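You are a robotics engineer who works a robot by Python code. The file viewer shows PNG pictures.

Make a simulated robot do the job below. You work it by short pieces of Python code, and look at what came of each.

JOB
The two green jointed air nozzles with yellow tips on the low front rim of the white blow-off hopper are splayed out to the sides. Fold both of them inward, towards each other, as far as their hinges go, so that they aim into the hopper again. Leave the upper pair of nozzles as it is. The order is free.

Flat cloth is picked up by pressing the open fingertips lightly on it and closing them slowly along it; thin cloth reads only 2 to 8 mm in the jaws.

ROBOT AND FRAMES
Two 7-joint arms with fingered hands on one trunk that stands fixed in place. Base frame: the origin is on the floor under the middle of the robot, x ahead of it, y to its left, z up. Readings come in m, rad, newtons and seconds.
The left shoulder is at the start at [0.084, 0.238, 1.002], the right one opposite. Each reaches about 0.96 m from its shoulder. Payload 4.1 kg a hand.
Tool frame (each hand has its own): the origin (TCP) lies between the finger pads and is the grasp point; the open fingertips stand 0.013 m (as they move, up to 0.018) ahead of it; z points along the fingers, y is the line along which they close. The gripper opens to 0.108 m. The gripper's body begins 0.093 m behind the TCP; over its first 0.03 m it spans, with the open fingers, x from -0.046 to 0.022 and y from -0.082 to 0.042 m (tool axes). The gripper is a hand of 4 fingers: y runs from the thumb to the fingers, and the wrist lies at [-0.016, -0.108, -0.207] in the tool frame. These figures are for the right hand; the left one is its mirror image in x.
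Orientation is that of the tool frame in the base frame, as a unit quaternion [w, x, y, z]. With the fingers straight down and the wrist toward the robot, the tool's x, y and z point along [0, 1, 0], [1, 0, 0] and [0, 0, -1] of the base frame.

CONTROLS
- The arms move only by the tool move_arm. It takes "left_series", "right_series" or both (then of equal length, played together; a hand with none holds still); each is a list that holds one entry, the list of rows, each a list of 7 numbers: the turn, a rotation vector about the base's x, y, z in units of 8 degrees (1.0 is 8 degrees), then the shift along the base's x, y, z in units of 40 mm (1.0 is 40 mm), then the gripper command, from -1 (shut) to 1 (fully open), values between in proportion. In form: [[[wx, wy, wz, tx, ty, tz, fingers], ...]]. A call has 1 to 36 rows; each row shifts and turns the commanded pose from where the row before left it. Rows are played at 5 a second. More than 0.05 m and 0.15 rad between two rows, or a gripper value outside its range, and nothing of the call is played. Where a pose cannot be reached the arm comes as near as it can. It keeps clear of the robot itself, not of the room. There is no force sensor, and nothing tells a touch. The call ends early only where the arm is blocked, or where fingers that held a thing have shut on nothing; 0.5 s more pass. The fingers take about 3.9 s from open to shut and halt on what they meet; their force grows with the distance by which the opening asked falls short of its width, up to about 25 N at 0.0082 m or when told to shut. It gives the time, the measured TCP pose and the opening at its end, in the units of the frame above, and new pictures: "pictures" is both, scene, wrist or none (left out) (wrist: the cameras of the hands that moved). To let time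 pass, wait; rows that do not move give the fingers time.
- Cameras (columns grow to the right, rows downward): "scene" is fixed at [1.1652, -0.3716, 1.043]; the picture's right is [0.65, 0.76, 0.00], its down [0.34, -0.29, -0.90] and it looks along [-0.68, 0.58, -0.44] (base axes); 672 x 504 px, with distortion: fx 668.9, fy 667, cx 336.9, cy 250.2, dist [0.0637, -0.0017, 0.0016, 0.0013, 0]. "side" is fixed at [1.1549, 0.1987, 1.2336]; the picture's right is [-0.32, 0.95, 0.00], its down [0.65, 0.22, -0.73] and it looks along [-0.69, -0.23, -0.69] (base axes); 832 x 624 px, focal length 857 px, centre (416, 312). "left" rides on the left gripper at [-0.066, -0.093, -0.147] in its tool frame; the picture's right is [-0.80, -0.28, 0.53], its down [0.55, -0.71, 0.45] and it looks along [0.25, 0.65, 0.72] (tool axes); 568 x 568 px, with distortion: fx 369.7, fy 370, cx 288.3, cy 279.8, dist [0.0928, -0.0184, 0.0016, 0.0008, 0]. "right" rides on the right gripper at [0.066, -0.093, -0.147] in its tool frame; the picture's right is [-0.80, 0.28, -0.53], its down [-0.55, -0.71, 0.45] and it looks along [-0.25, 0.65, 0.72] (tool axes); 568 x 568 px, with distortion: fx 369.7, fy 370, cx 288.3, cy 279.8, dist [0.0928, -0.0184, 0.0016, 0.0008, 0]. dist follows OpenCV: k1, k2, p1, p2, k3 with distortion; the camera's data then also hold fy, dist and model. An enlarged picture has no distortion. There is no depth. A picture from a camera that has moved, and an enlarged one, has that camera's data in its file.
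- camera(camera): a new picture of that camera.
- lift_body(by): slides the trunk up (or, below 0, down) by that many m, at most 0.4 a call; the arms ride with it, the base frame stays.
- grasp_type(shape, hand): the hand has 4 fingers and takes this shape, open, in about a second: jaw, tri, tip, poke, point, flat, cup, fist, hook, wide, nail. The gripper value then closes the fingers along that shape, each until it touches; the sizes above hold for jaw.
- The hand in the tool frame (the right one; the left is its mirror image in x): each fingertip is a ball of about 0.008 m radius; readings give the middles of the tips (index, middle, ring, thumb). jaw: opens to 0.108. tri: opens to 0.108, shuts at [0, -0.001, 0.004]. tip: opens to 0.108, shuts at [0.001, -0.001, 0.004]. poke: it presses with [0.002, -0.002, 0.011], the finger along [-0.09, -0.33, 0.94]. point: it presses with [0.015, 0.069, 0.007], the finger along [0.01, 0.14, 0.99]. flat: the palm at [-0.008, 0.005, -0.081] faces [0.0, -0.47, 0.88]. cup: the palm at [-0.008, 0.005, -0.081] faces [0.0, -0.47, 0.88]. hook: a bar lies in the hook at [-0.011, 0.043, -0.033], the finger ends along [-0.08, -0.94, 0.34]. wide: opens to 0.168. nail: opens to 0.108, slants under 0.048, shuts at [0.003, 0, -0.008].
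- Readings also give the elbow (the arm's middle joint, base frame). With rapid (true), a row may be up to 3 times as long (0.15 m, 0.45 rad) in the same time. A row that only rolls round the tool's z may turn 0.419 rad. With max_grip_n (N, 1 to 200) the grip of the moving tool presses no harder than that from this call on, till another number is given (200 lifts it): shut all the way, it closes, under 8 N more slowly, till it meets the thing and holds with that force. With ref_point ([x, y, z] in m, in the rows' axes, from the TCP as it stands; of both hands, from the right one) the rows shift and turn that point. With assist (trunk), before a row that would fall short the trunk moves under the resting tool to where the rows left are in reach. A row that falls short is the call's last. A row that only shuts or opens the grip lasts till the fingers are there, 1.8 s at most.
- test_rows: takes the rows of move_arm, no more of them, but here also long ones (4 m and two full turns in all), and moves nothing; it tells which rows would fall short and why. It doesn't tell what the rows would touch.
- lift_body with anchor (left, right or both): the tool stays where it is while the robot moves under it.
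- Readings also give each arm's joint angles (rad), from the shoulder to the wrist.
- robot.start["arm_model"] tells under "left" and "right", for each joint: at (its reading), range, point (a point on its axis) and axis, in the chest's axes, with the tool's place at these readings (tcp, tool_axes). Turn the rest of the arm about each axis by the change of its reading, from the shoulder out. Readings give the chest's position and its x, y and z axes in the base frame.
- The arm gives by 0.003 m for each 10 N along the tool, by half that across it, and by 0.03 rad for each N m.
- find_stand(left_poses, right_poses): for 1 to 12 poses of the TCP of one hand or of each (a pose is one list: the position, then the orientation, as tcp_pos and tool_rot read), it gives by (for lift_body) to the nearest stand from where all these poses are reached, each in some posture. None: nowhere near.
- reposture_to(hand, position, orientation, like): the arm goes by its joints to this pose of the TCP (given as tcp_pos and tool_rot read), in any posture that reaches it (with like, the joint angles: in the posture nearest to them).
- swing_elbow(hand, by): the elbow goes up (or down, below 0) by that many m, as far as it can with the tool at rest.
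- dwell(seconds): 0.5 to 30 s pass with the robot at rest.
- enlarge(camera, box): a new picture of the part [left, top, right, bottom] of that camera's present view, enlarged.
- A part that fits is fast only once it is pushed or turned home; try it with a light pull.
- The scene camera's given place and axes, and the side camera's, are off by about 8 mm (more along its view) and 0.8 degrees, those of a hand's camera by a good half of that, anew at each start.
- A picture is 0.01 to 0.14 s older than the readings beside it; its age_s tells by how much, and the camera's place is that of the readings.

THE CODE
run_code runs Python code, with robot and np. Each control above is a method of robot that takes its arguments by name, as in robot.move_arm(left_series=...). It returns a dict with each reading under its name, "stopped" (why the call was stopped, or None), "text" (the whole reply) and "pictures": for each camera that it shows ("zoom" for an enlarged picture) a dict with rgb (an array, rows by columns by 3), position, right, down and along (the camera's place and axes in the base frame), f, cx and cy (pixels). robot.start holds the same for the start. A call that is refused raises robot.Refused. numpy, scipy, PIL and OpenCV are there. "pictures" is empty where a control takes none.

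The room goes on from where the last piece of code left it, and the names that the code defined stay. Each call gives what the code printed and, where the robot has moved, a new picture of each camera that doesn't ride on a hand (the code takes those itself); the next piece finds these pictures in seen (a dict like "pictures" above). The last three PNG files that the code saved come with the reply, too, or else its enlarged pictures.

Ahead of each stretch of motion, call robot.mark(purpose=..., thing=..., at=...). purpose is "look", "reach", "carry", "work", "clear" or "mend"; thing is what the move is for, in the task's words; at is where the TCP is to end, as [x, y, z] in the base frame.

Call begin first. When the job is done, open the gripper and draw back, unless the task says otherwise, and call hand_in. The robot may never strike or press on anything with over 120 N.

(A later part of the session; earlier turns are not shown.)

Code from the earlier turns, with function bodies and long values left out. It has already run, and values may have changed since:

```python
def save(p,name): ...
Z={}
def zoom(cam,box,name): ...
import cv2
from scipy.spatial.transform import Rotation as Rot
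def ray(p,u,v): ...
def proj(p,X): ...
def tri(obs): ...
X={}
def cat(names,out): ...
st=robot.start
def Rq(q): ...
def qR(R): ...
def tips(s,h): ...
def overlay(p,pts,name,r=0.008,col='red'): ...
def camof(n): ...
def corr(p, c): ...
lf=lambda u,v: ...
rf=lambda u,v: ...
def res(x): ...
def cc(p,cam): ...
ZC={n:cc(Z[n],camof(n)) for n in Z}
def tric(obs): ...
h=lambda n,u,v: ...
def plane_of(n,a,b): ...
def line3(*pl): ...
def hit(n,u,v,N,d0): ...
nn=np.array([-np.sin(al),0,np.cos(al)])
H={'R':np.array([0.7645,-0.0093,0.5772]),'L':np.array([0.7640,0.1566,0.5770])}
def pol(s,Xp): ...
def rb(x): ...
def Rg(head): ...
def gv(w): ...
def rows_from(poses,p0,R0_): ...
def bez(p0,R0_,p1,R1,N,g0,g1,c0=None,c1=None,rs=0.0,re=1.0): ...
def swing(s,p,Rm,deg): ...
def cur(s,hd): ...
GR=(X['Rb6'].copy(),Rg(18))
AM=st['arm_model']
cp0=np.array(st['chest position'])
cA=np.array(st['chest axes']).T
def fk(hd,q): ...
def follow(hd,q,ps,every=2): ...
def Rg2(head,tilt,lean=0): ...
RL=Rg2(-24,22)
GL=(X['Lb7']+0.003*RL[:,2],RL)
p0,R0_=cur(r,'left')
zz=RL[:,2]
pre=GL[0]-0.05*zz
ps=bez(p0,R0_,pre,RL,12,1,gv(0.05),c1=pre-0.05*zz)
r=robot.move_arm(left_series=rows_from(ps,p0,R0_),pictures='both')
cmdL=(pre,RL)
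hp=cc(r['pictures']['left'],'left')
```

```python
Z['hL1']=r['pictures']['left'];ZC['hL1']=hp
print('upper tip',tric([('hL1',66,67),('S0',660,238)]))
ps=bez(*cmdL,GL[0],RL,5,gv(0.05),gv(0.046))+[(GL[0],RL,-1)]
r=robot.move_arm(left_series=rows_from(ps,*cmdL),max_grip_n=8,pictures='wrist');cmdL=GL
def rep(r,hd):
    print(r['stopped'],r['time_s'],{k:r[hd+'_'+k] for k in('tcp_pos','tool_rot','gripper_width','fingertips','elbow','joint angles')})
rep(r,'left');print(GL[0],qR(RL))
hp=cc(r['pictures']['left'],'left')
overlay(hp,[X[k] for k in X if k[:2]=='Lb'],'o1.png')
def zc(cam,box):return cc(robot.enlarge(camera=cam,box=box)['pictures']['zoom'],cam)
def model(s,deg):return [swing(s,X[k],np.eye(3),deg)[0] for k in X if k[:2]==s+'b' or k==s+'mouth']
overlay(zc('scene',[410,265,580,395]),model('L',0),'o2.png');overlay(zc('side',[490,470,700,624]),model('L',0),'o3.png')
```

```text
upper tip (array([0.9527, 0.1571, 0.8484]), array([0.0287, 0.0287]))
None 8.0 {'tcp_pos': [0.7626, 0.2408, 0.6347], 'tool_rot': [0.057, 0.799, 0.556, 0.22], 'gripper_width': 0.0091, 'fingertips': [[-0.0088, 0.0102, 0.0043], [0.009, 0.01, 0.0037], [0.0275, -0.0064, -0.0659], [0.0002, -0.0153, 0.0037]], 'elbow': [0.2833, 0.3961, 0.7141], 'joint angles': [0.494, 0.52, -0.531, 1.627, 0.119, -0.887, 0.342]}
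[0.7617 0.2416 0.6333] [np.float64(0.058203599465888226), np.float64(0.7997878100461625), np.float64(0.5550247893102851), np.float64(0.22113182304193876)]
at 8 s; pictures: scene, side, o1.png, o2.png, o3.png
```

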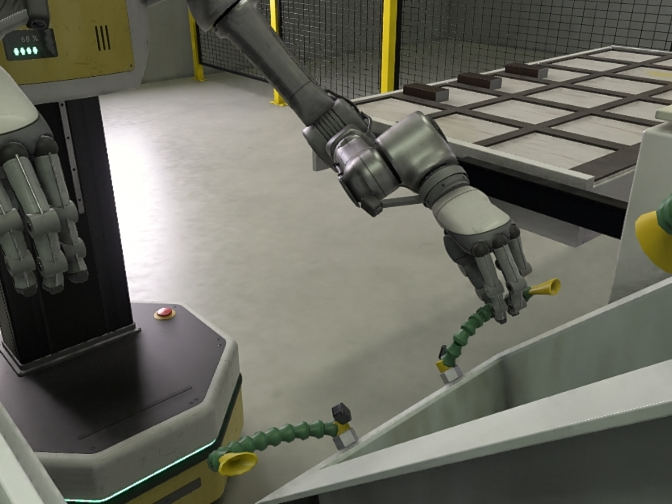

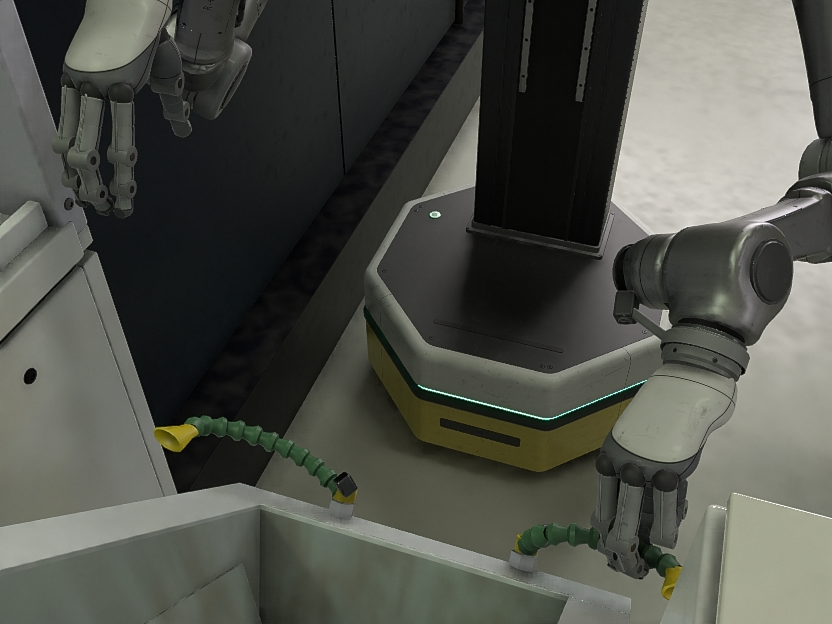

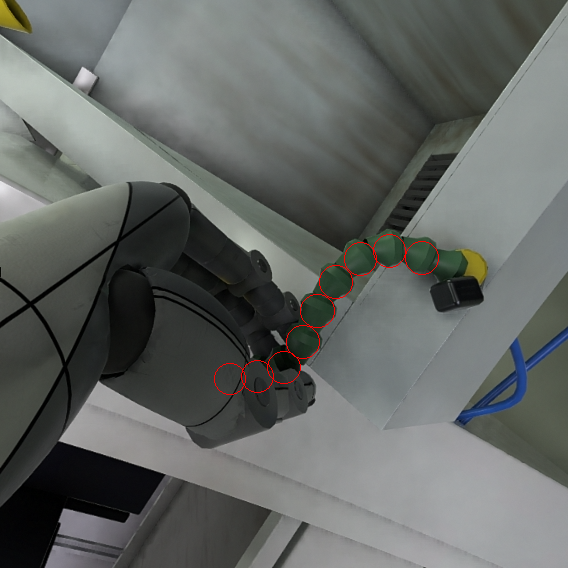

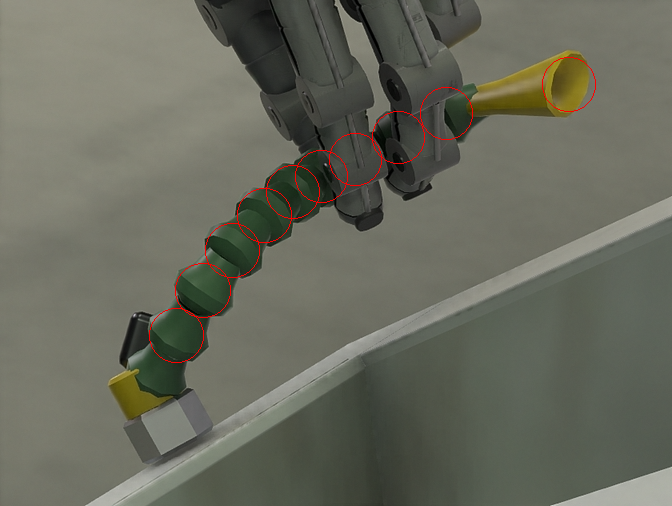

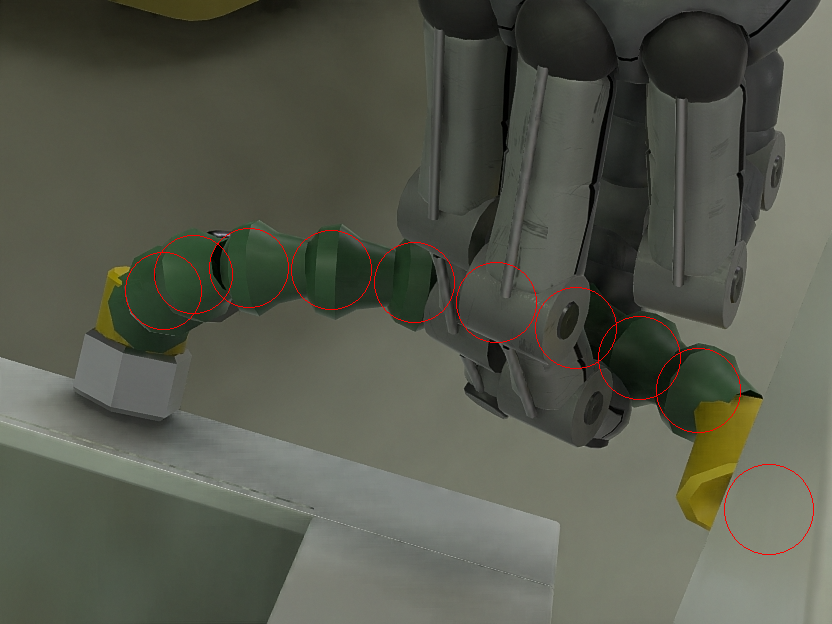

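```python
robot.mark(purpose='work',thing='left green air nozzle: fold inward to its stop',at=[float(v) for v in swing('L',*GL,-52)[0]])
SG={'L':-1,'R':1};HD={'L':'left','R':'right'};G={'L':GL};CMD={'L':cmdL};ANG={'L':0}
def go(s,angs):
    ps=[(*swing(s,*G[s],SG[s]*a),-1) for a in angs]
    r=robot.move_arm(**{HD[s]+'_series':rows_from(ps,*CMD[s])});CMD[s]=ps[-1][:2];ANG[s]=angs[-1]
    rep(r,HD[s]);p,Rm=cur(r,HD[s])
    print('err tool mm',1e3*(p-CMD[s][0])@Rm,'rot deg',np.degrees(Rot.from_matrix(CMD[s][1].T@Rm).as_rotvec()),'pol',pol(s,p),pol(s,CMD[s][0]))
    return r
def look(s,deg):
    m=np.array(model(s,SG[s]*deg)+[H[s]]);out={}
    for cam,n,W,Hh in(('scene','S0',672,504),('side','D0',832,624)):
        uv=proj(ZC[n],m);c=(uv.min(0)+uv.max(0))/2;w=max((np.ptp(uv[:,0])+60),(np.ptp(uv[:,1])+60)*4/3)
        l=int(np.clip(c[0]-w/2,0,W-w));t=int(np.clip(c[1]-w*3/8,0,Hh-w*.75))
        out[cam]=zc(cam,[l,t,l+int(w),t+int(w*.75)])
    out['hand']=cc(robot.camera(camera=HD[s])['pictures'][HD[s]],HD[s])
    for i,k in enumerate(out):overlay(out[k],m,'o%d.png'%(i+1))
    return out
r=go('L',[2,6,11,16,21,26,30]);V=look('L',30)
```

```text
None 10.0 {'tcp_pos': [0.789, 0.211, 0.6603], 'tool_rot': [-0.047, 0.885, 0.349, 0.303], 'gripper_width': 0.0072, 'fingertips': [[-0.0088, 0.0102, 0.0043], [0.0102, 0.0099, 0.0034], [0.0274, -0.0039, -0.0705], [0.0002, -0.0153, 0.0037]], 'elbow': [0.3374, 0.4228, 0.7802], 'joint angles': [0.695, 0.648, -0.77, 1.599, 0.344, -0.86, -0.021]}
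err tool mm [0.8409 0.7524 0.1521] rot deg [-0.3194 -0.3805 -0.0031] pol [ 0.0941 35.3132  0.0408] [ 0.0933 35.7006  0.0412]
at 10 s; pictures: scene, side, o1.png, o2.png, o3.png
```

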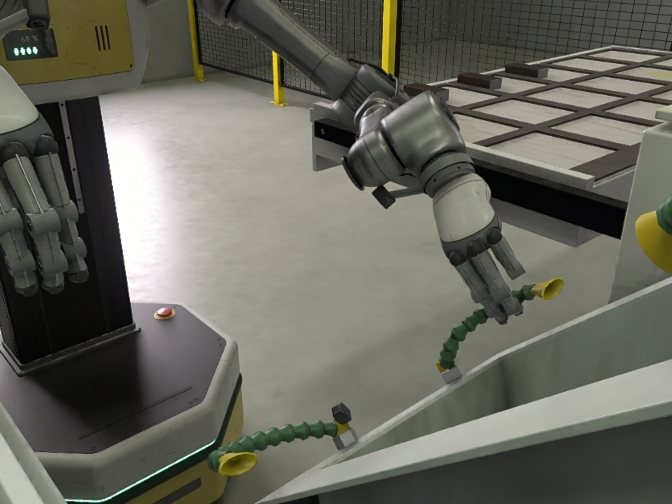

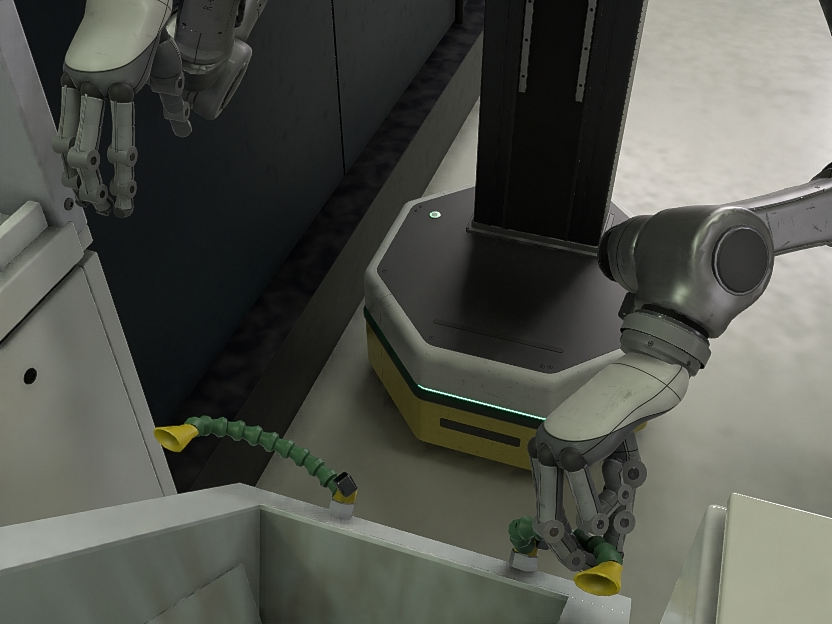

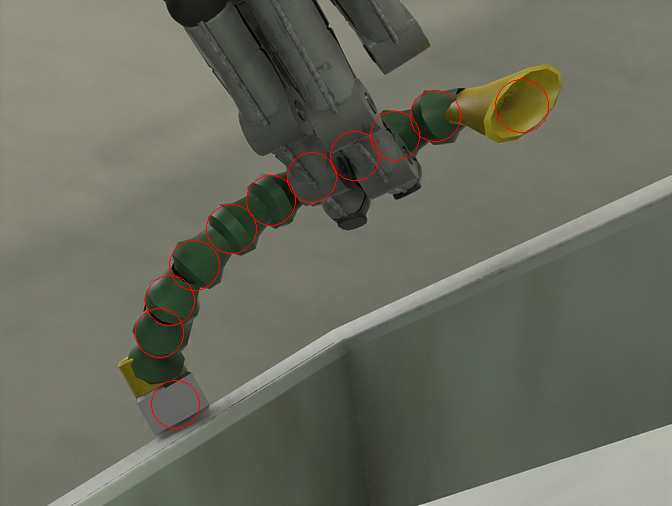

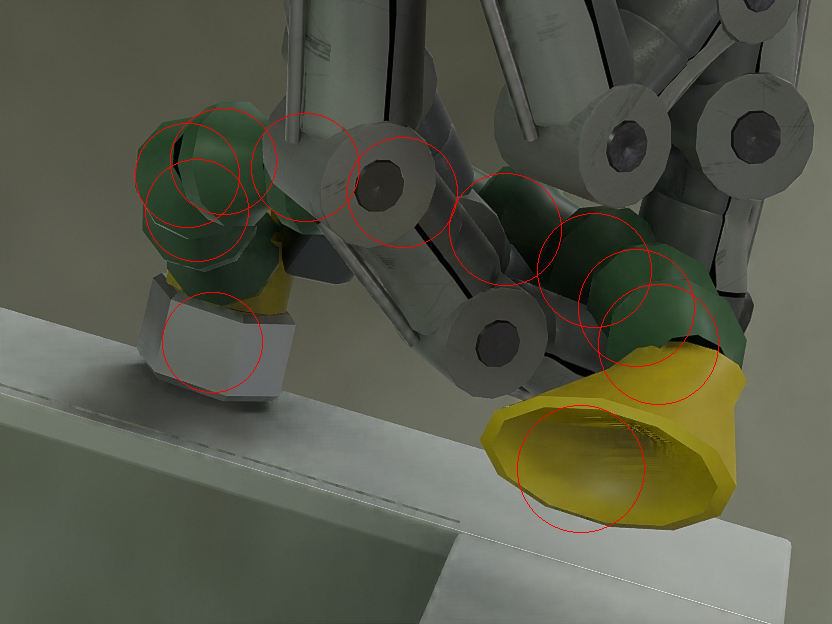

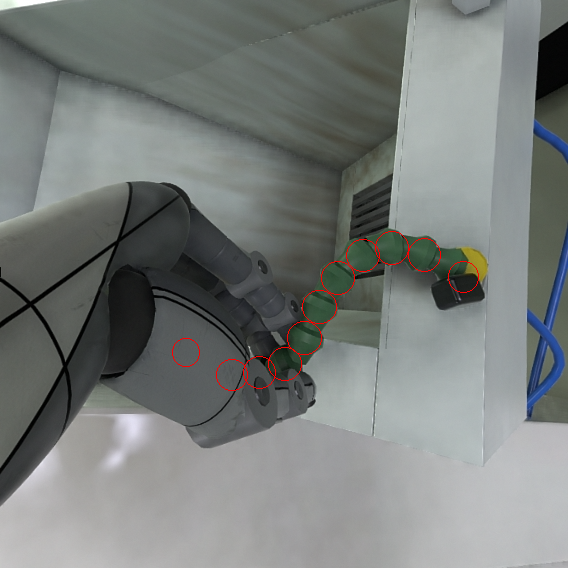

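```python
def ymask(rgb):
    hsv=cv2.cvtColor(rgb,cv2.COLOR_RGB2HSV);return ((hsv[...,0]>19)&(hsv[...,0]<35)&(hsv[...,1]>110)&(hsv[...,2]>35)).astype(np.uint8)
def tipang(s,p,guess):
    c0=0.72*X[s+'mouth']+0.28*X[s+'neck']
    A=np.arange(guess-25,guess+25,0.02);pts=H[s]+Rot.from_rotvec(np.outer(np.radians(A*SG[s]),nn)).apply(c0-H[s]);uv=proj(p,pts)
    n,lab,stt,cen=cv2.connectedComponentsWithStats(cv2.morphologyEx(ymask(p['rgb']),cv2.MORPH_CLOSE,np.ones((5,5))))
    ok=[i for i in range(1,n) if stt[i,4]>500]
    if not ok:return None
    i=min(ok,key=lambda i:np.linalg.norm(cen[i]-uv[len(A)//2]));d=np.linalg.norm(uv-cen[i],axis=1)
    return round(float(A[d.argmin()]),2),round(float(d.min()),1),int(stt[i,4])
print(tipang('L',V['side'],30),tipang('L',V['scene'],30),tipang('R',ZC['dR'],0),tipang('R',ZC['sR'],0))
r=go('L',[33,38,43,46,48]);V=look('L',47)
print(tipang('L',V['side'],47),tipang('L',V['scene'],47))
```

```text
(28.74, 2.6, 35637) (27.2, 1.3, 5438) (-1.26, 2.5, 10133) (-7.36, 14.4, 22824)
None 11.5 {'tcp_pos': [0.7971, 0.185, 0.6699], 'tool_rot': [-0.113, 0.908, 0.213, 0.343], 'gripper_width': 0.0067, 'fingertips': [[-0.0088, 0.0102, 0.0043], [0.0102, 0.0099, 0.0034], [0.0274, -0.0039, -0.0705], [0.0002, -0.0153, 0.0037]], 'elbow': [0.365, 0.421, 0.8166], 'joint angles': [0.82, 0.679, -0.915, 1.581, 0.463, -0.871, -0.25]}
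err tool mm [ 0.4525 -0.1177 -0.5711] rot deg [-0.1905 -0.3891  0.1432] pol [ 0.0937 17.6393  0.0418] [ 0.0933 17.7006  0.0412]
(45.6, 6.5, 38684) (45.02, 3.4, 6807)
at 12 s; pictures: scene, side, o1.png, o2.png, o3.png
```

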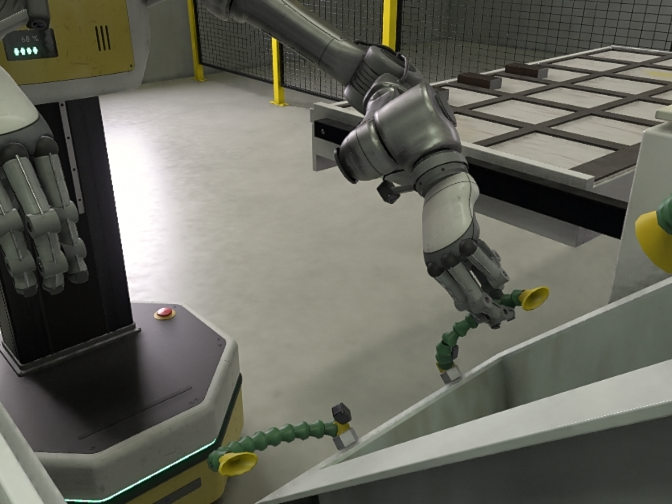

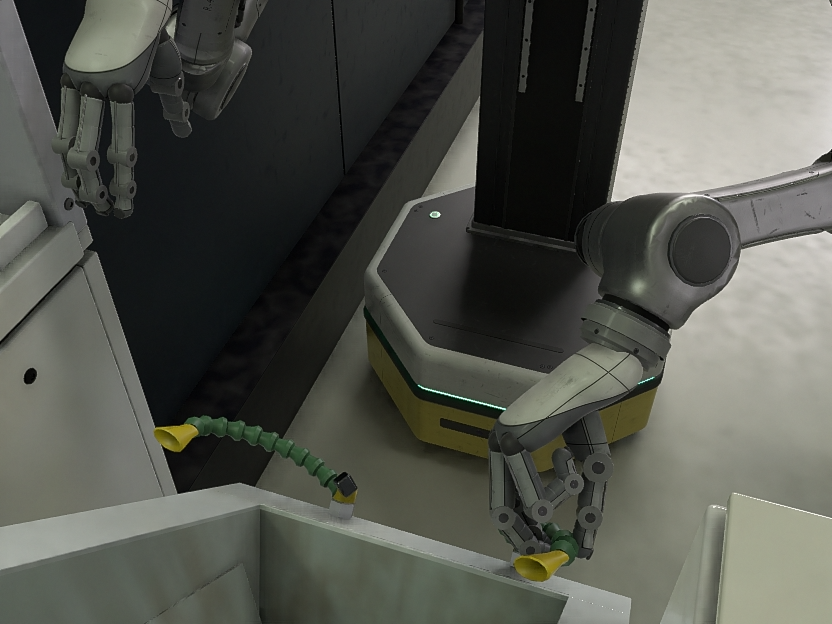

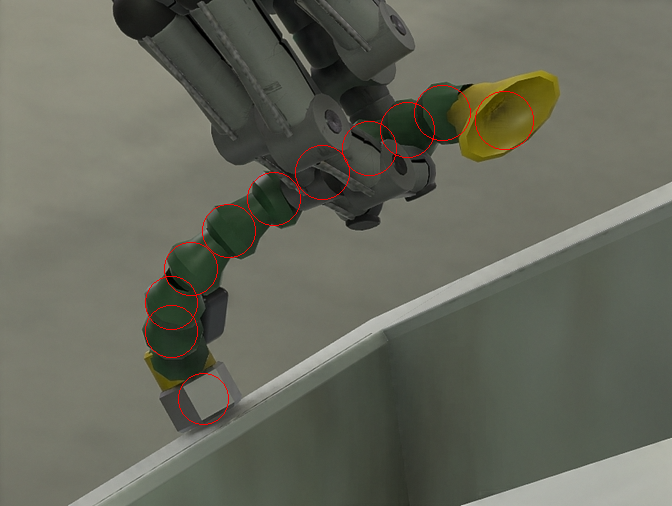

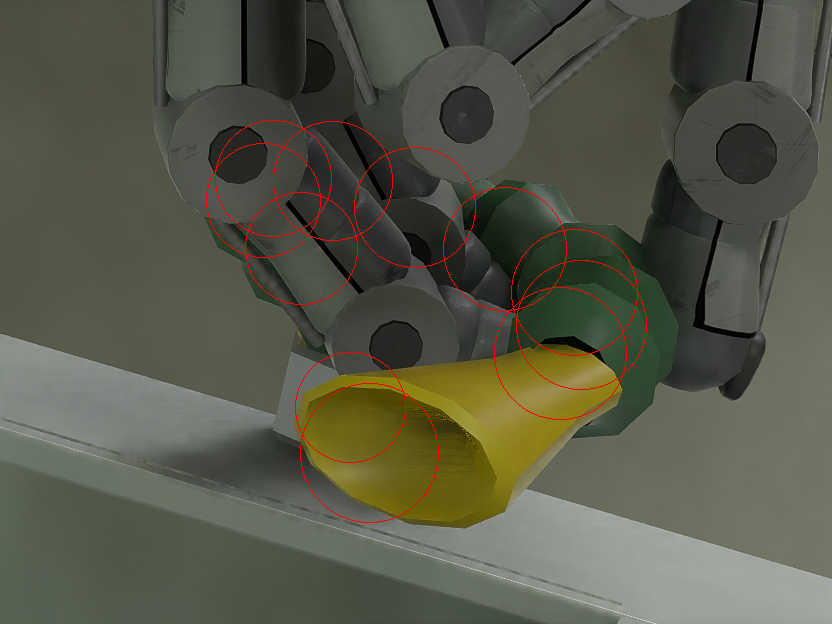

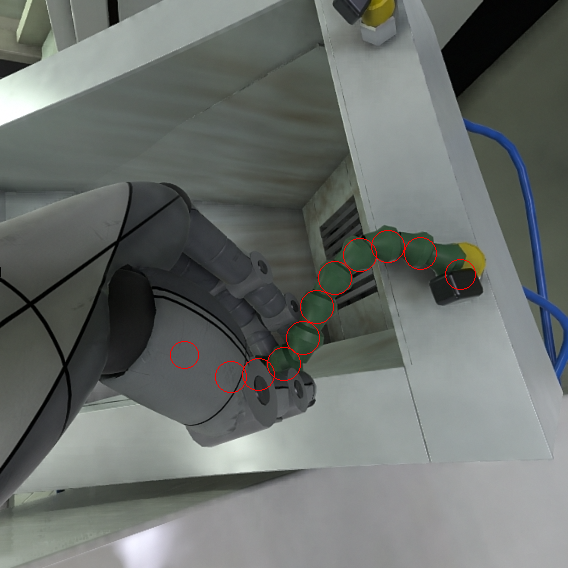

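```python
r=go('L',[50,52]);V=look('L',49.5)
print(tipang('L',V['side'],50),tipang('L',V['scene'],50))
```

```text
None 12.4 {'tcp_pos': [0.7986, 0.1793, 0.6699], 'tool_rot': [-0.126, 0.909, 0.184, 0.351], 'gripper_width': 0.0075, 'fingertips': [[-0.0088, 0.0102, 0.0043], [0.0102, 0.0099, 0.0034], [0.0274, -0.0039, -0.0705], [0.0002, -0.0153, 0.0037]], 'elbow': [0.3721, 0.4205, 0.8212], 'joint angles': [0.846, 0.681, -0.946, 1.576, 0.487, -0.873, -0.3]}
err tool mm [-0.08   -0.4201  0.7021] rot deg [-0.2105 -0.3884 -0.12  ] pol [ 0.0932 14.1003  0.0408] [ 0.0933 13.7006  0.0412]
(49.84, 8.2, 38895) (49.54, 4.2, 6967)
at 12 s; pictures: scene, side, o1.png, o2.png, o3.png
```

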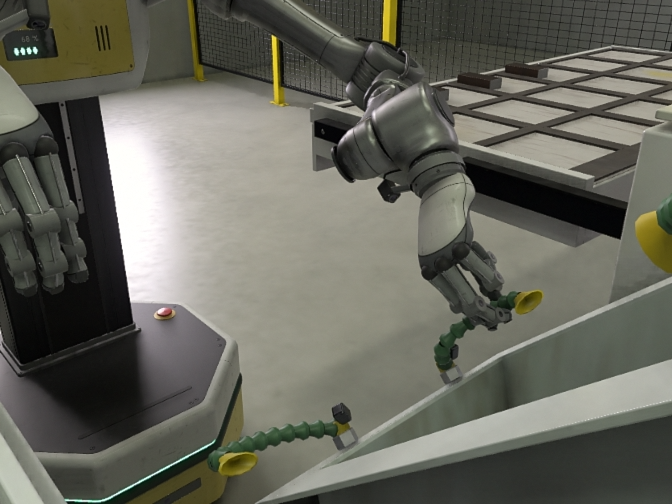

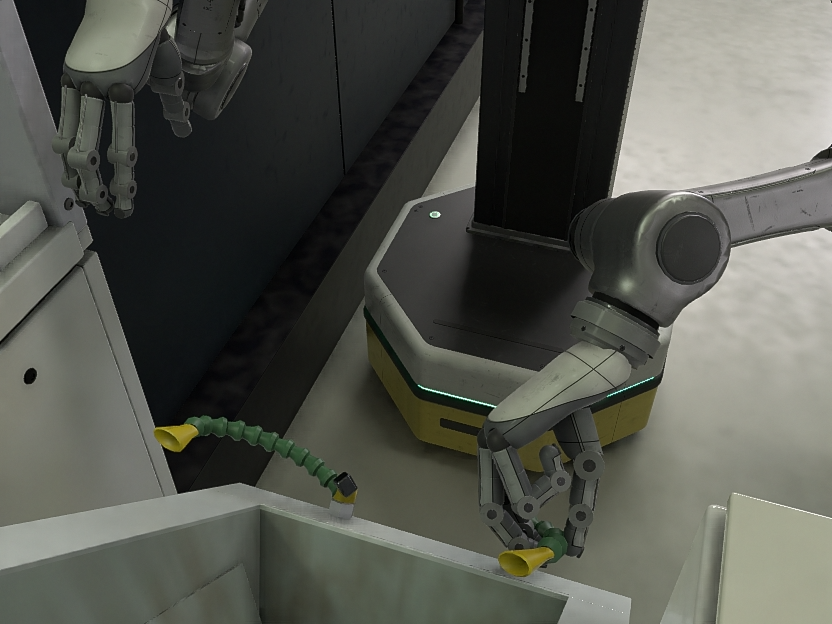

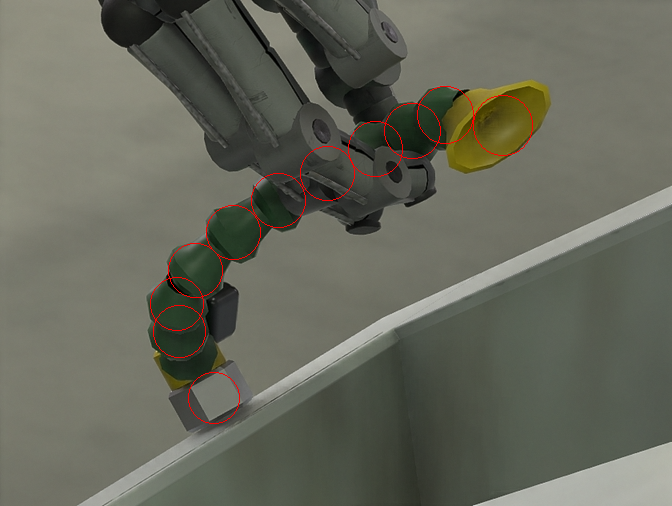

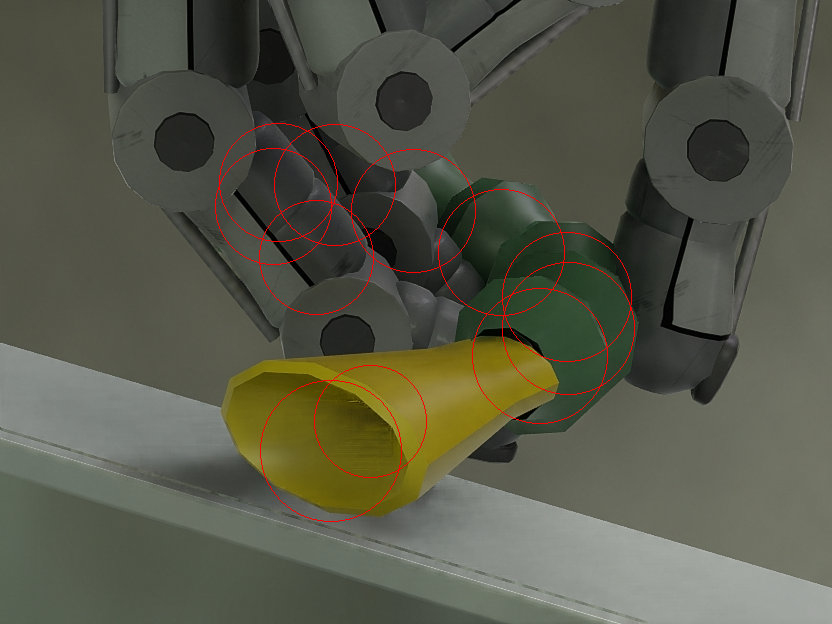

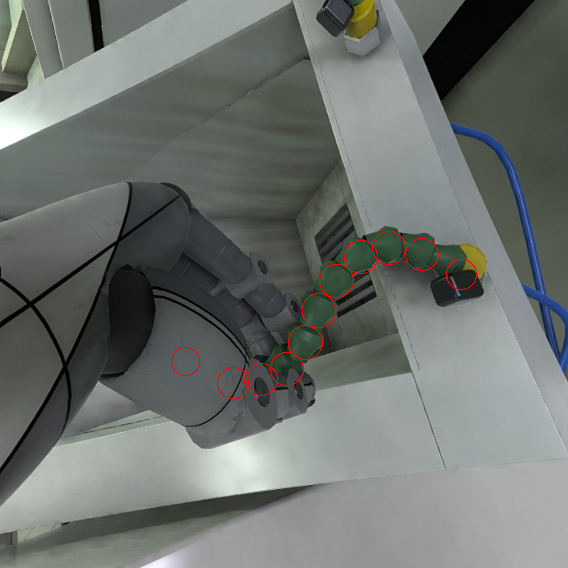

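```python
r=go('L',[53.8,55.5]);V=look('L',53)
print(tipang('L',V['side'],52),tipang('L',V['scene'],52))
```

```text
None 13.3 {'tcp_pos': [0.8, 0.1727, 0.6716], 'tool_rot': [-0.137, 0.909, 0.158, 0.36], 'gripper_width': 0.0075, 'fingertips': [[-0.0088, 0.0102, 0.0043], [0.0102, 0.0099, 0.0034], [0.0274, -0.0039, -0.0705], [0.0002, -0.0153, 0.0037]], 'elbow': [0.3786, 0.4172, 0.8257], 'joint angles': [0.867, 0.679, -0.972, 1.573, 0.499, -0.876, -0.34]}
err tool mm [0.6806 0.6249 0.0688] rot deg [-0.3089 -0.1391 -0.3489] pol [0.094 9.867 0.041] [ 0.0933 10.2006  0.0412]
(53.62, 10.1, 39677) (53.6, 4.9, 7230)
at 13 s; pictures: scene, side, o1.png, o2.png, o3.png
```

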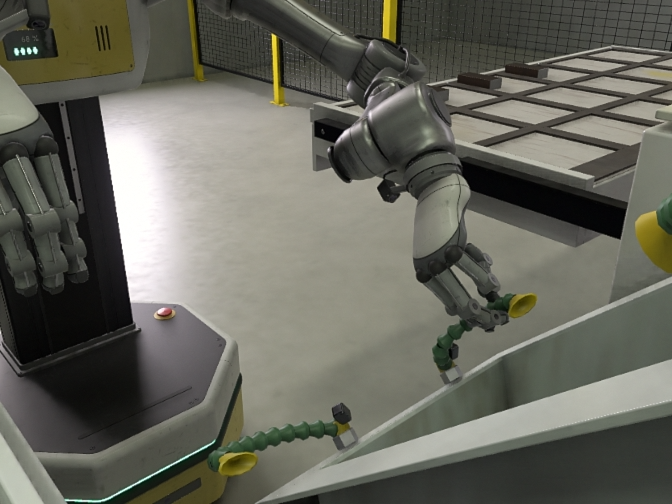

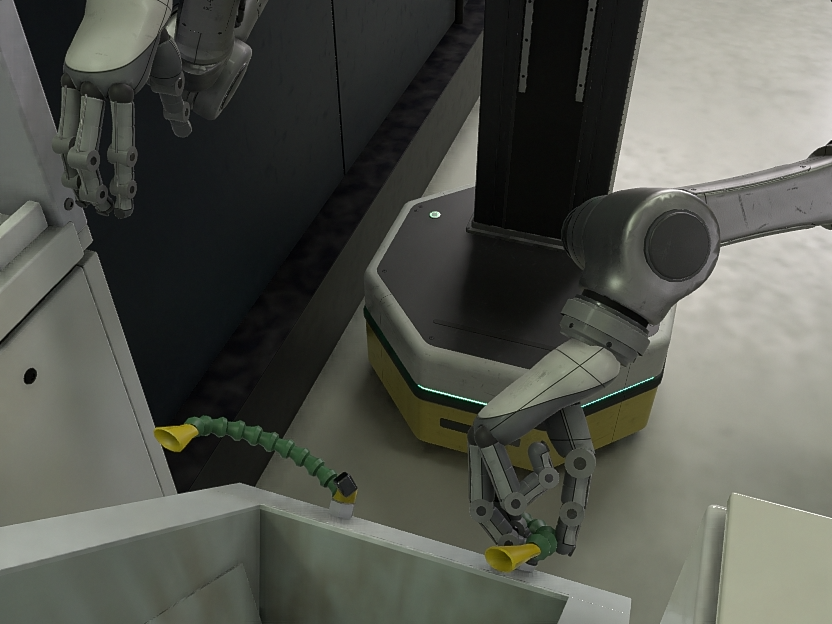

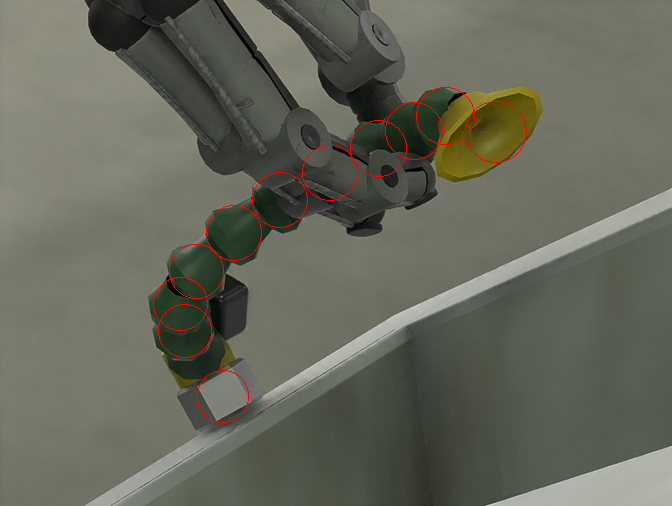

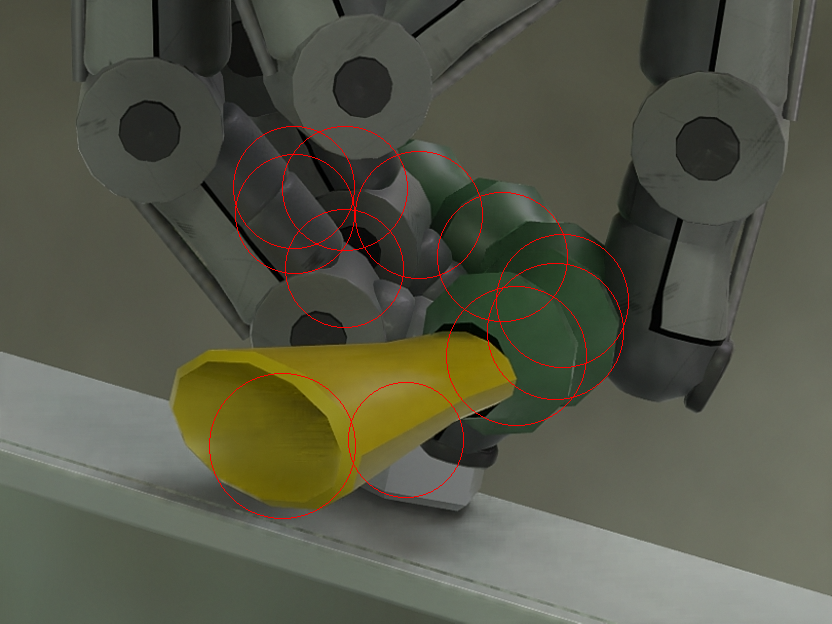

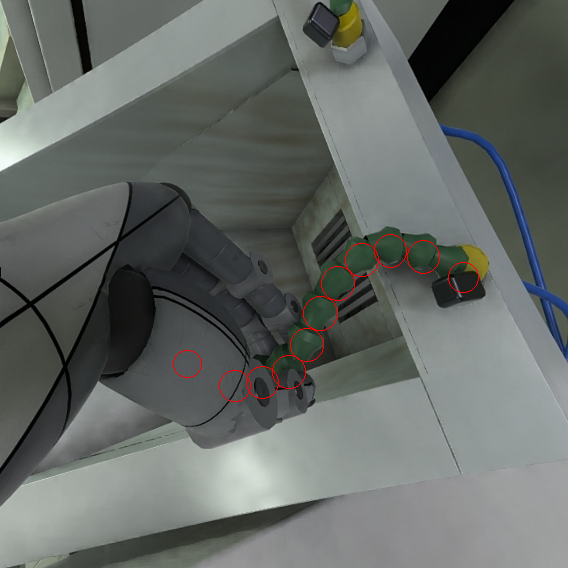

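```python
def creep(s,last,step,upto):
    global V,r
    while ANG[s]+step<=upto+1e-6:
        a=ANG[s];r=go(s,[a+step/2,a+step]);V=look(s,ANG[s]-1)
        m=tipang(s,V['side'],ANG[s]-2);print('==',ANG[s],m,tipang(s,V['scene'],ANG[s]-2))
        p,Rm=cur(r,HD[s]);ey=(p-CMD[s][0])@Rm[:,1]
        if r['stopped'] or m is None or m[0]-last<step-1.0 or ey<-0.0018:
            print('lag');return m[0]
        last=m[0]
    return last
lastL=creep('L',53.62,4.5,74)
```

```text
None 14.2 {'tcp_pos': [0.8007, 0.1655, 0.6722], 'tool_rot': [-0.154, 0.91, 0.122, 0.367], 'gripper_width': 0.0075, 'fingertips': [[-0.0088, 0.0102, 0.0043], [0.0102, 0.0099, 0.0034], [0.0274, -0.0039, -0.0705], [0.0002, -0.0153, 0.0037]], 'elbow': [0.3818, 0.4094, 0.8356], 'joint angles': [0.897, 0.679, -1.009, 1.567, 0.529, -0.88, -0.401]}
err tool mm [0.6364 0.5416 0.1801] rot deg [-0.1727 -0.2468 -0.1693] pol [0.0939 5.4384 0.0409] [0.0933 5.7006 0.0412]
== 60.0 (57.94, 10.3, 37367) (58.34, 5.8, 7753)
None 15.1 {'tcp_pos': [0.8017, 0.1574, 0.6722], 'tool_rot': [-0.169, 0.908, 0.085, 0.375], 'gripper_width': 0.0075, 'fingertips': [[-0.0088, 0.0102, 0.0043], [0.0102, 0.0099, 0.0034], [0.0274, -0.0039, -0.0705], [0.0002, -0.0153, 0.0037]], 'elbow': [0.3872, 0.4095, 0.8416], 'joint angles': [0.925, 0.677, -1.044, 1.564, 0.55, -0.887, -0.459]}
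err tool mm [0.9116 1.4957 0.5654] rot deg [-0.2522 -0.1373 -0.0319] pol [0.0942 0.4866 0.0402] [0.0933 1.2006 0.0412]
== 64.5 (62.26, 11.3, 34917) (63.08, 6.6, 8171)
None 16.0 {'tcp_pos': [0.8018, 0.1524, 0.6721], 'tool_rot': [-0.184, 0.904, 0.048, 0.382], 'gripper_width': 0.0071, 'fingertips': [[-0.0088, 0.0102, 0.0043], [0.0084, 0.0097, 0.0053], [0.0274, -0.0039, -0.0705], [0.0002, -0.0153, 0.0037]], 'elbow': [0.3925, 0.4055, 0.8489], 'joint angles': [0.948, 0.677, -1.077, 1.566, 0.569, -0.892, -0.515]}
err tool mm [ 1.0123 -0.685   1.5875] rot deg [-0.2799 -0.0401  0.1084] pol [ 0.0943 -2.5533  0.04  ] [ 0.0933 -3.2994  0.0412]
== 69.0 (65.7, 12.1, 32309) (66.82, 6.9, 8576)
lag
at 16 s; pictures: scene, side, o1.png, o2.png, o3.png
```

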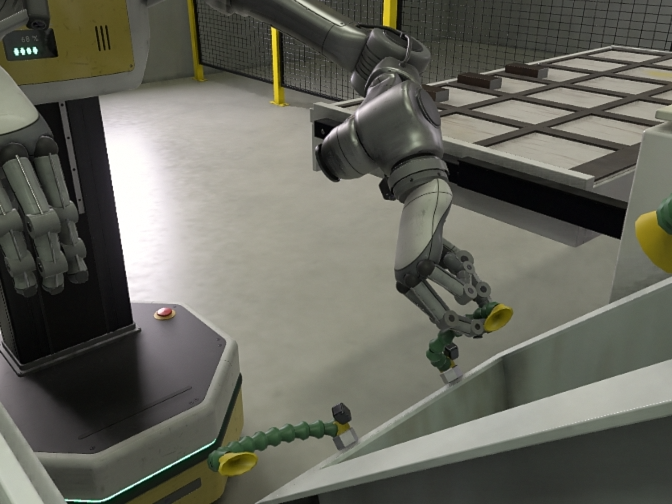

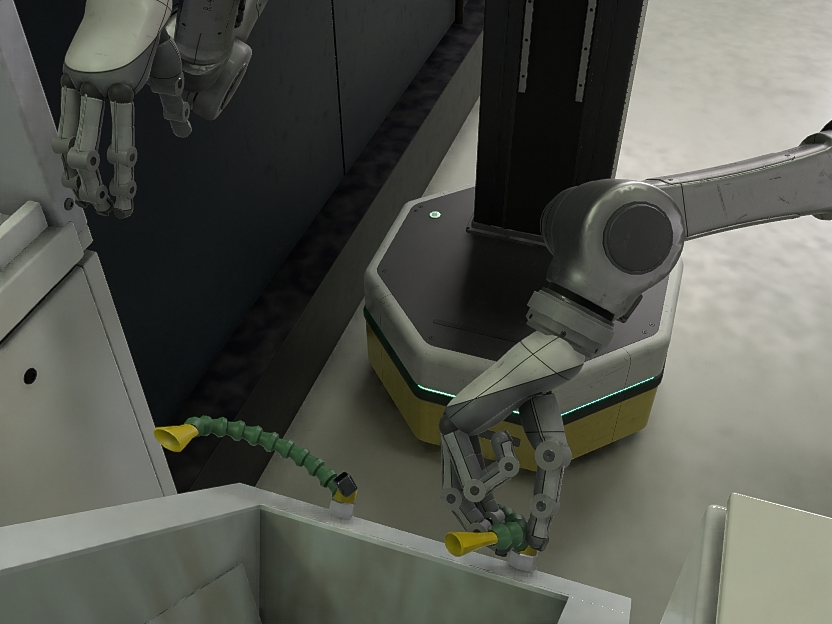

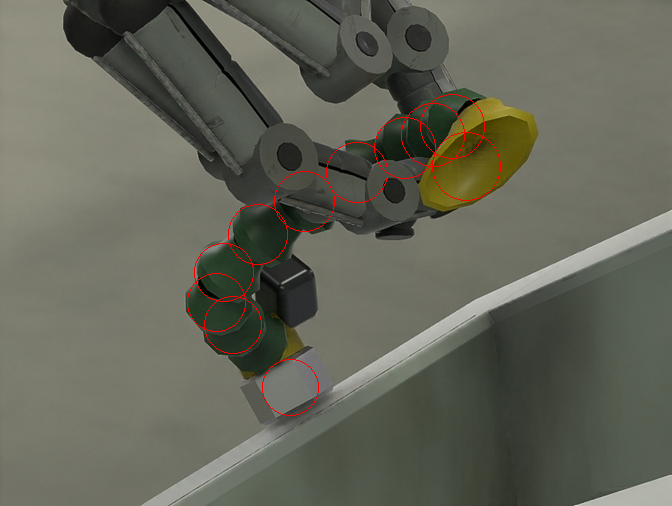

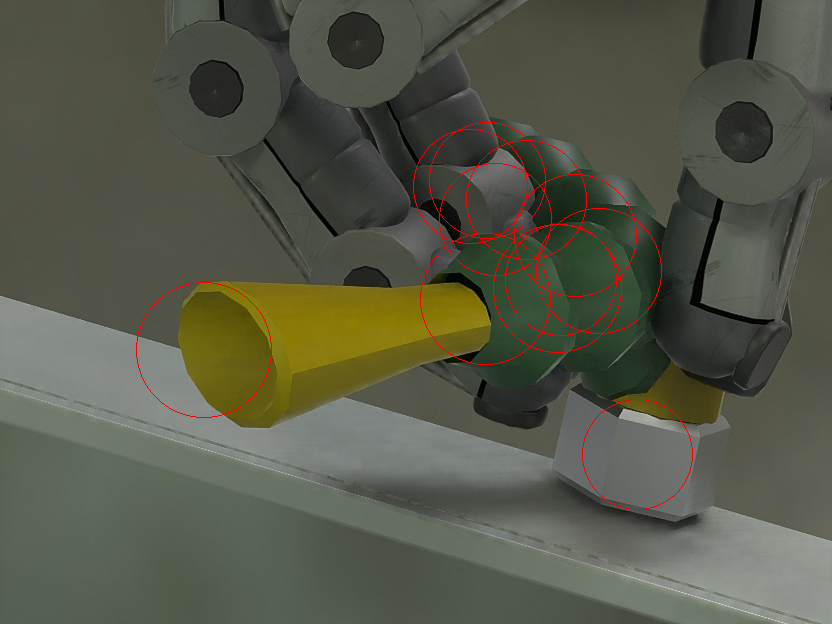

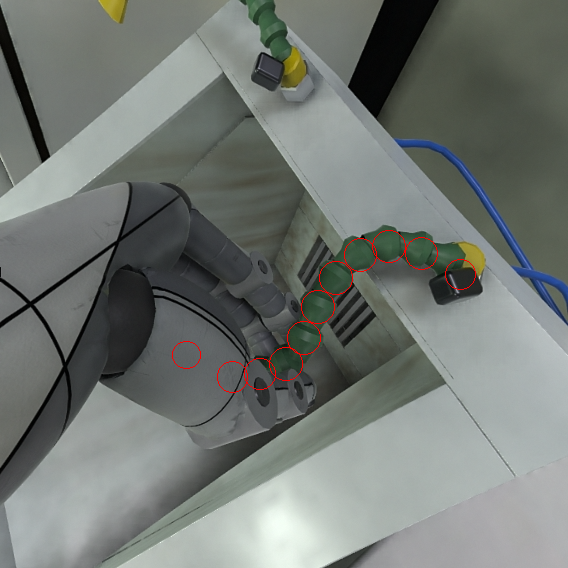

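```python
lastL=creep('L',lastL,2.5,71.5)
```

```text
None 16.9 {'tcp_pos': [0.8003, 0.1471, 0.6721], 'tool_rot': [-0.192, 0.903, 0.03, 0.384], 'gripper_width': 0.0064, 'fingertips': [[-0.0088, 0.0102, 0.0043], [0.009, 0.0085, 0.0045], [0.0274, -0.0039, -0.0705], [0.0002, -0.0153, 0.0037]], 'elbow': [0.3962, 0.4044, 0.8549], 'joint angles': [0.963, 0.674, -1.096, 1.56, 0.586, -0.897, -0.546]}
err tool mm [0.349  0.0981 0.1276] rot deg [-0.236  -0.2919 -0.0457] pol [ 0.0936 -5.8245  0.0411] [ 0.0933 -5.7994  0.0412]
== 71.5 (68.1, 12.2, 30866) (69.38, 7.3, 8819)
at 17 s; pictures: scene, side, o1.png, o2.png, o3.png
```

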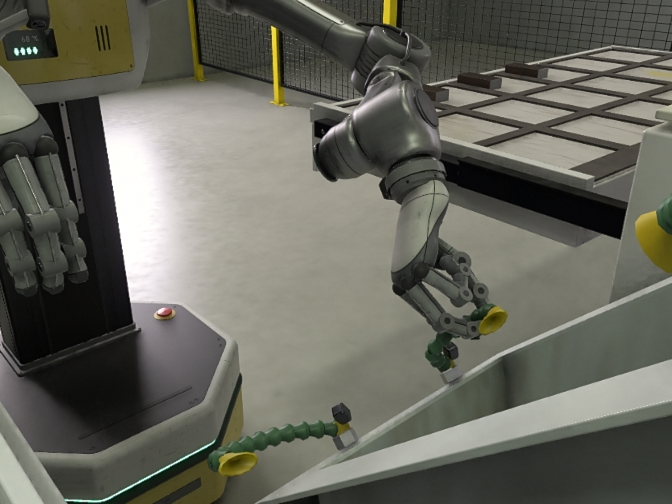

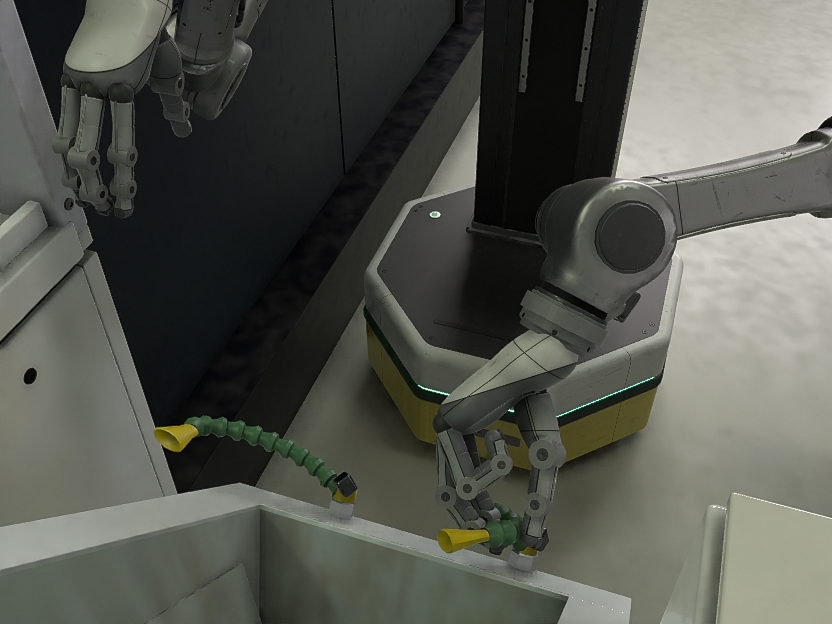

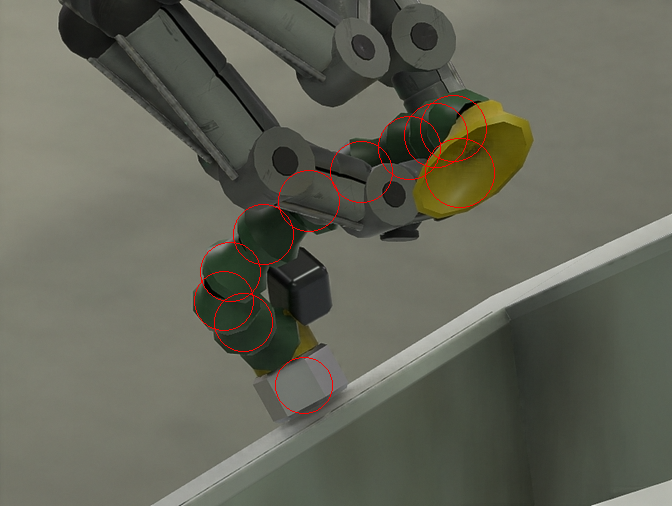

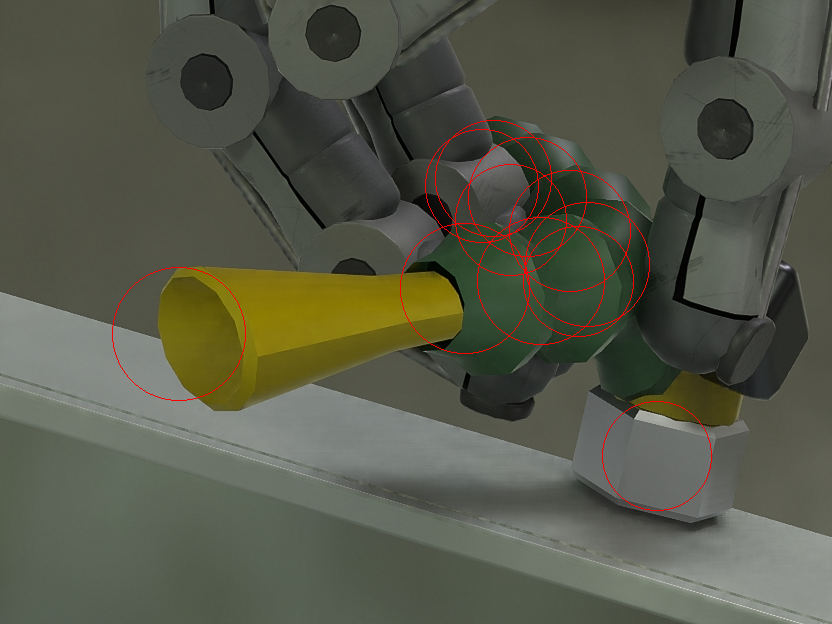

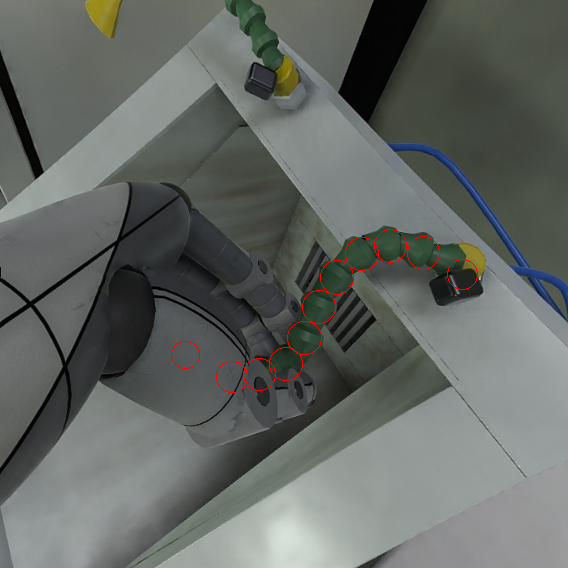

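```python
def creep(s,last,step,upto):
    global V,r
    while ANG[s]+step<=upto+1e-6:
        a=ANG[s];r=go(s,[a+step/2,a+step]);V=look(s,ANG[s]-1.5)
        m=tipang(s,V['side'],ANG[s]-2);print('==',ANG[s],m,tipang(s,V['scene'],ANG[s]-2))
        p,Rm=cur(r,HD[s]);ey=(p-CMD[s][0])@Rm[:,1]
        if r['stopped'] or m is None or m[0]-last<step-1.3 or ey<-0.0018:
            print('lag');return m[0]
        last=m[0]
    return last
lastL=creep('L',lastL,5.3,104)
```

```text
None 17.8 {'tcp_pos': [0.7999, 0.1385, 0.6714], 'tool_rot': [-0.207, 0.896, -0.012, 0.393], 'gripper_width': 0.0068, 'fingertips': [[-0.0088, 0.0102, 0.0043], [0.009, 0.0085, 0.0045], [0.0274, -0.0039, -0.0705], [0.0002, -0.0153, 0.0037]], 'elbow': [0.4022, 0.4022, 0.856], 'joint angles': [0.99, 0.672, -1.133, 1.56, 0.606, -0.902, -0.613]}
err tool mm [0.8433 0.1249 0.3432] rot deg [-0.4185 -0.0346 -0.1886] pol [  0.0941 -11.0889   0.0409] [  0.0933 -11.0994   0.0412]
== 76.8 (72.92, 12.3, 24392) (74.52, 7.2, 9453)
None 18.7 {'tcp_pos': [0.7993, 0.1302, 0.6698], 'tool_rot': [-0.224, 0.888, -0.055, 0.398], 'gripper_width': 0.0068, 'fingertips': [[-0.0088, 0.0102, 0.0043], [0.0099, 0.0107, 0.0059], [0.0274, -0.0039, -0.0705], [0.0002, -0.0153, 0.0037]], 'elbow': [0.4066, 0.3946, 0.863], 'joint angles': [1.018, 0.663, -1.171, 1.557, 0.628, -0.911, -0.677]}
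err tool mm [1.2906 0.1126 1.097 ] rot deg [-0.4154 -0.1132 -0.0428] pol [  0.0946 -16.2131   0.0402] [  0.0933 -16.3994   0.0412]
== 82.1 (77.8, 12.2, 18834) (79.72, 7.1, 10219)
None 19.6 {'tcp_pos': [0.7976, 0.123, 0.6681], 'tool_rot': [-0.241, 0.878, -0.096, 0.403], 'gripper_width': 0.0069, 'fingertips': [[-0.0088, 0.0102, 0.0043], [0.0099, 0.0107, 0.0059], [0.0274, -0.0039, -0.0705], [0.0002, -0.0153, 0.0037]], 'elbow': [0.4143, 0.3905, 0.8715], 'joint angles': [1.044, 0.658, -1.21, 1.559, 0.649, -0.923, -0.742]}
err tool mm [ 1.296  -0.9603  1.511 ] rot deg [-0.2766 -0.159  -0.0865] pol [  0.0946 -20.8139   0.0402] [  0.0933 -21.6994   0.0412]
== 87.39999999999999 (82.9, 12.2, 14917) (85.08, 6.8, 11087)
None 20.5 {'tcp_pos': [0.7946, 0.1155, 0.665], 'tool_rot': [-0.256, 0.866, -0.137, 0.407], 'gripper_width': 0.0069, 'fingertips': [[-0.0088, 0.0102, 0.0043], [0.0099, 0.0107, 0.0059], [0.0274, -0.0039, -0.0705], [0.0002, -0.0153, 0.0037]], 'elbow': [0.4185, 0.3842, 0.8799], 'joint angles': [1.08, 0.654, -1.267, 1.559, 0.668, -0.927, -0.787]}
err tool mm [ 0.3214 -1.0289  1.5917] rot deg [-0.2962 -0.196  -0.1706] pol [  0.0936 -26.0519   0.0401] [  0.0933 -26.9994   0.0412]
== 92.69999999999999 (88.44, 9.9, 12601) (90.4, 6.4, 12009)
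None 21.4 {'tcp_pos': [0.7917, 0.106, 0.6635], 'tool_rot': [-0.271, 0.851, -0.18, 0.411], 'gripper_width': 0.0068, 'fingertips': [[-0.0088, 0.0102, 0.0043], [0.0099, 0.0107, 0.0059], [0.0274, -0.0039, -0.0705], [0.0002, -0.0153, 0.0037]], 'elbow': [0.4246, 0.3801, 0.8847], 'joint angles': [1.101, 0.646, -1.304, 1.564, 0.675, -0.941, -0.846]}
err tool mm [ 2.2154 -0.414   0.2634] rot deg [-0.317  -0.0301 -0.006 ] pol [  0.0955 -32.0028   0.0412] [  0.0933 -32.2994   0.0412]
== 97.99999999999999 (94.4, 6.7, 11409) (95.96, 5.4, 12645)
None 22.3 {'tcp_pos': [0.7889, 0.0999, 0.658], 'tool_rot': [-0.286, 0.835, -0.221, 0.415], 'gripper_width': 0.0092, 'fingertips': [[-0.0088, 0.0102, 0.0043], [0.0094, 0.011, 0.0039], [0.0274, -0.0039, -0.0705], [0.0006, -0.0146, 0.0022]], 'elbow': [0.4287, 0.3732, 0.8901], 'joint angles': [1.122, 0.637, -1.34, 1.562, 0.688, -0.951, -0.908]}
err tool mm [ 0.8231 -0.0915  2.1614] rot deg [-0.2016  0.1161 -0.0148] pol [  0.0941 -37.0565   0.0393] [  0.0933 -37.5994   0.0412]
== 103.29999999999998 (99.02, 4.3, 10515) (100.14, 4.3, 13444)
at 22 s; pictures: scene, side, o1.png, o2.png, o3.png
```

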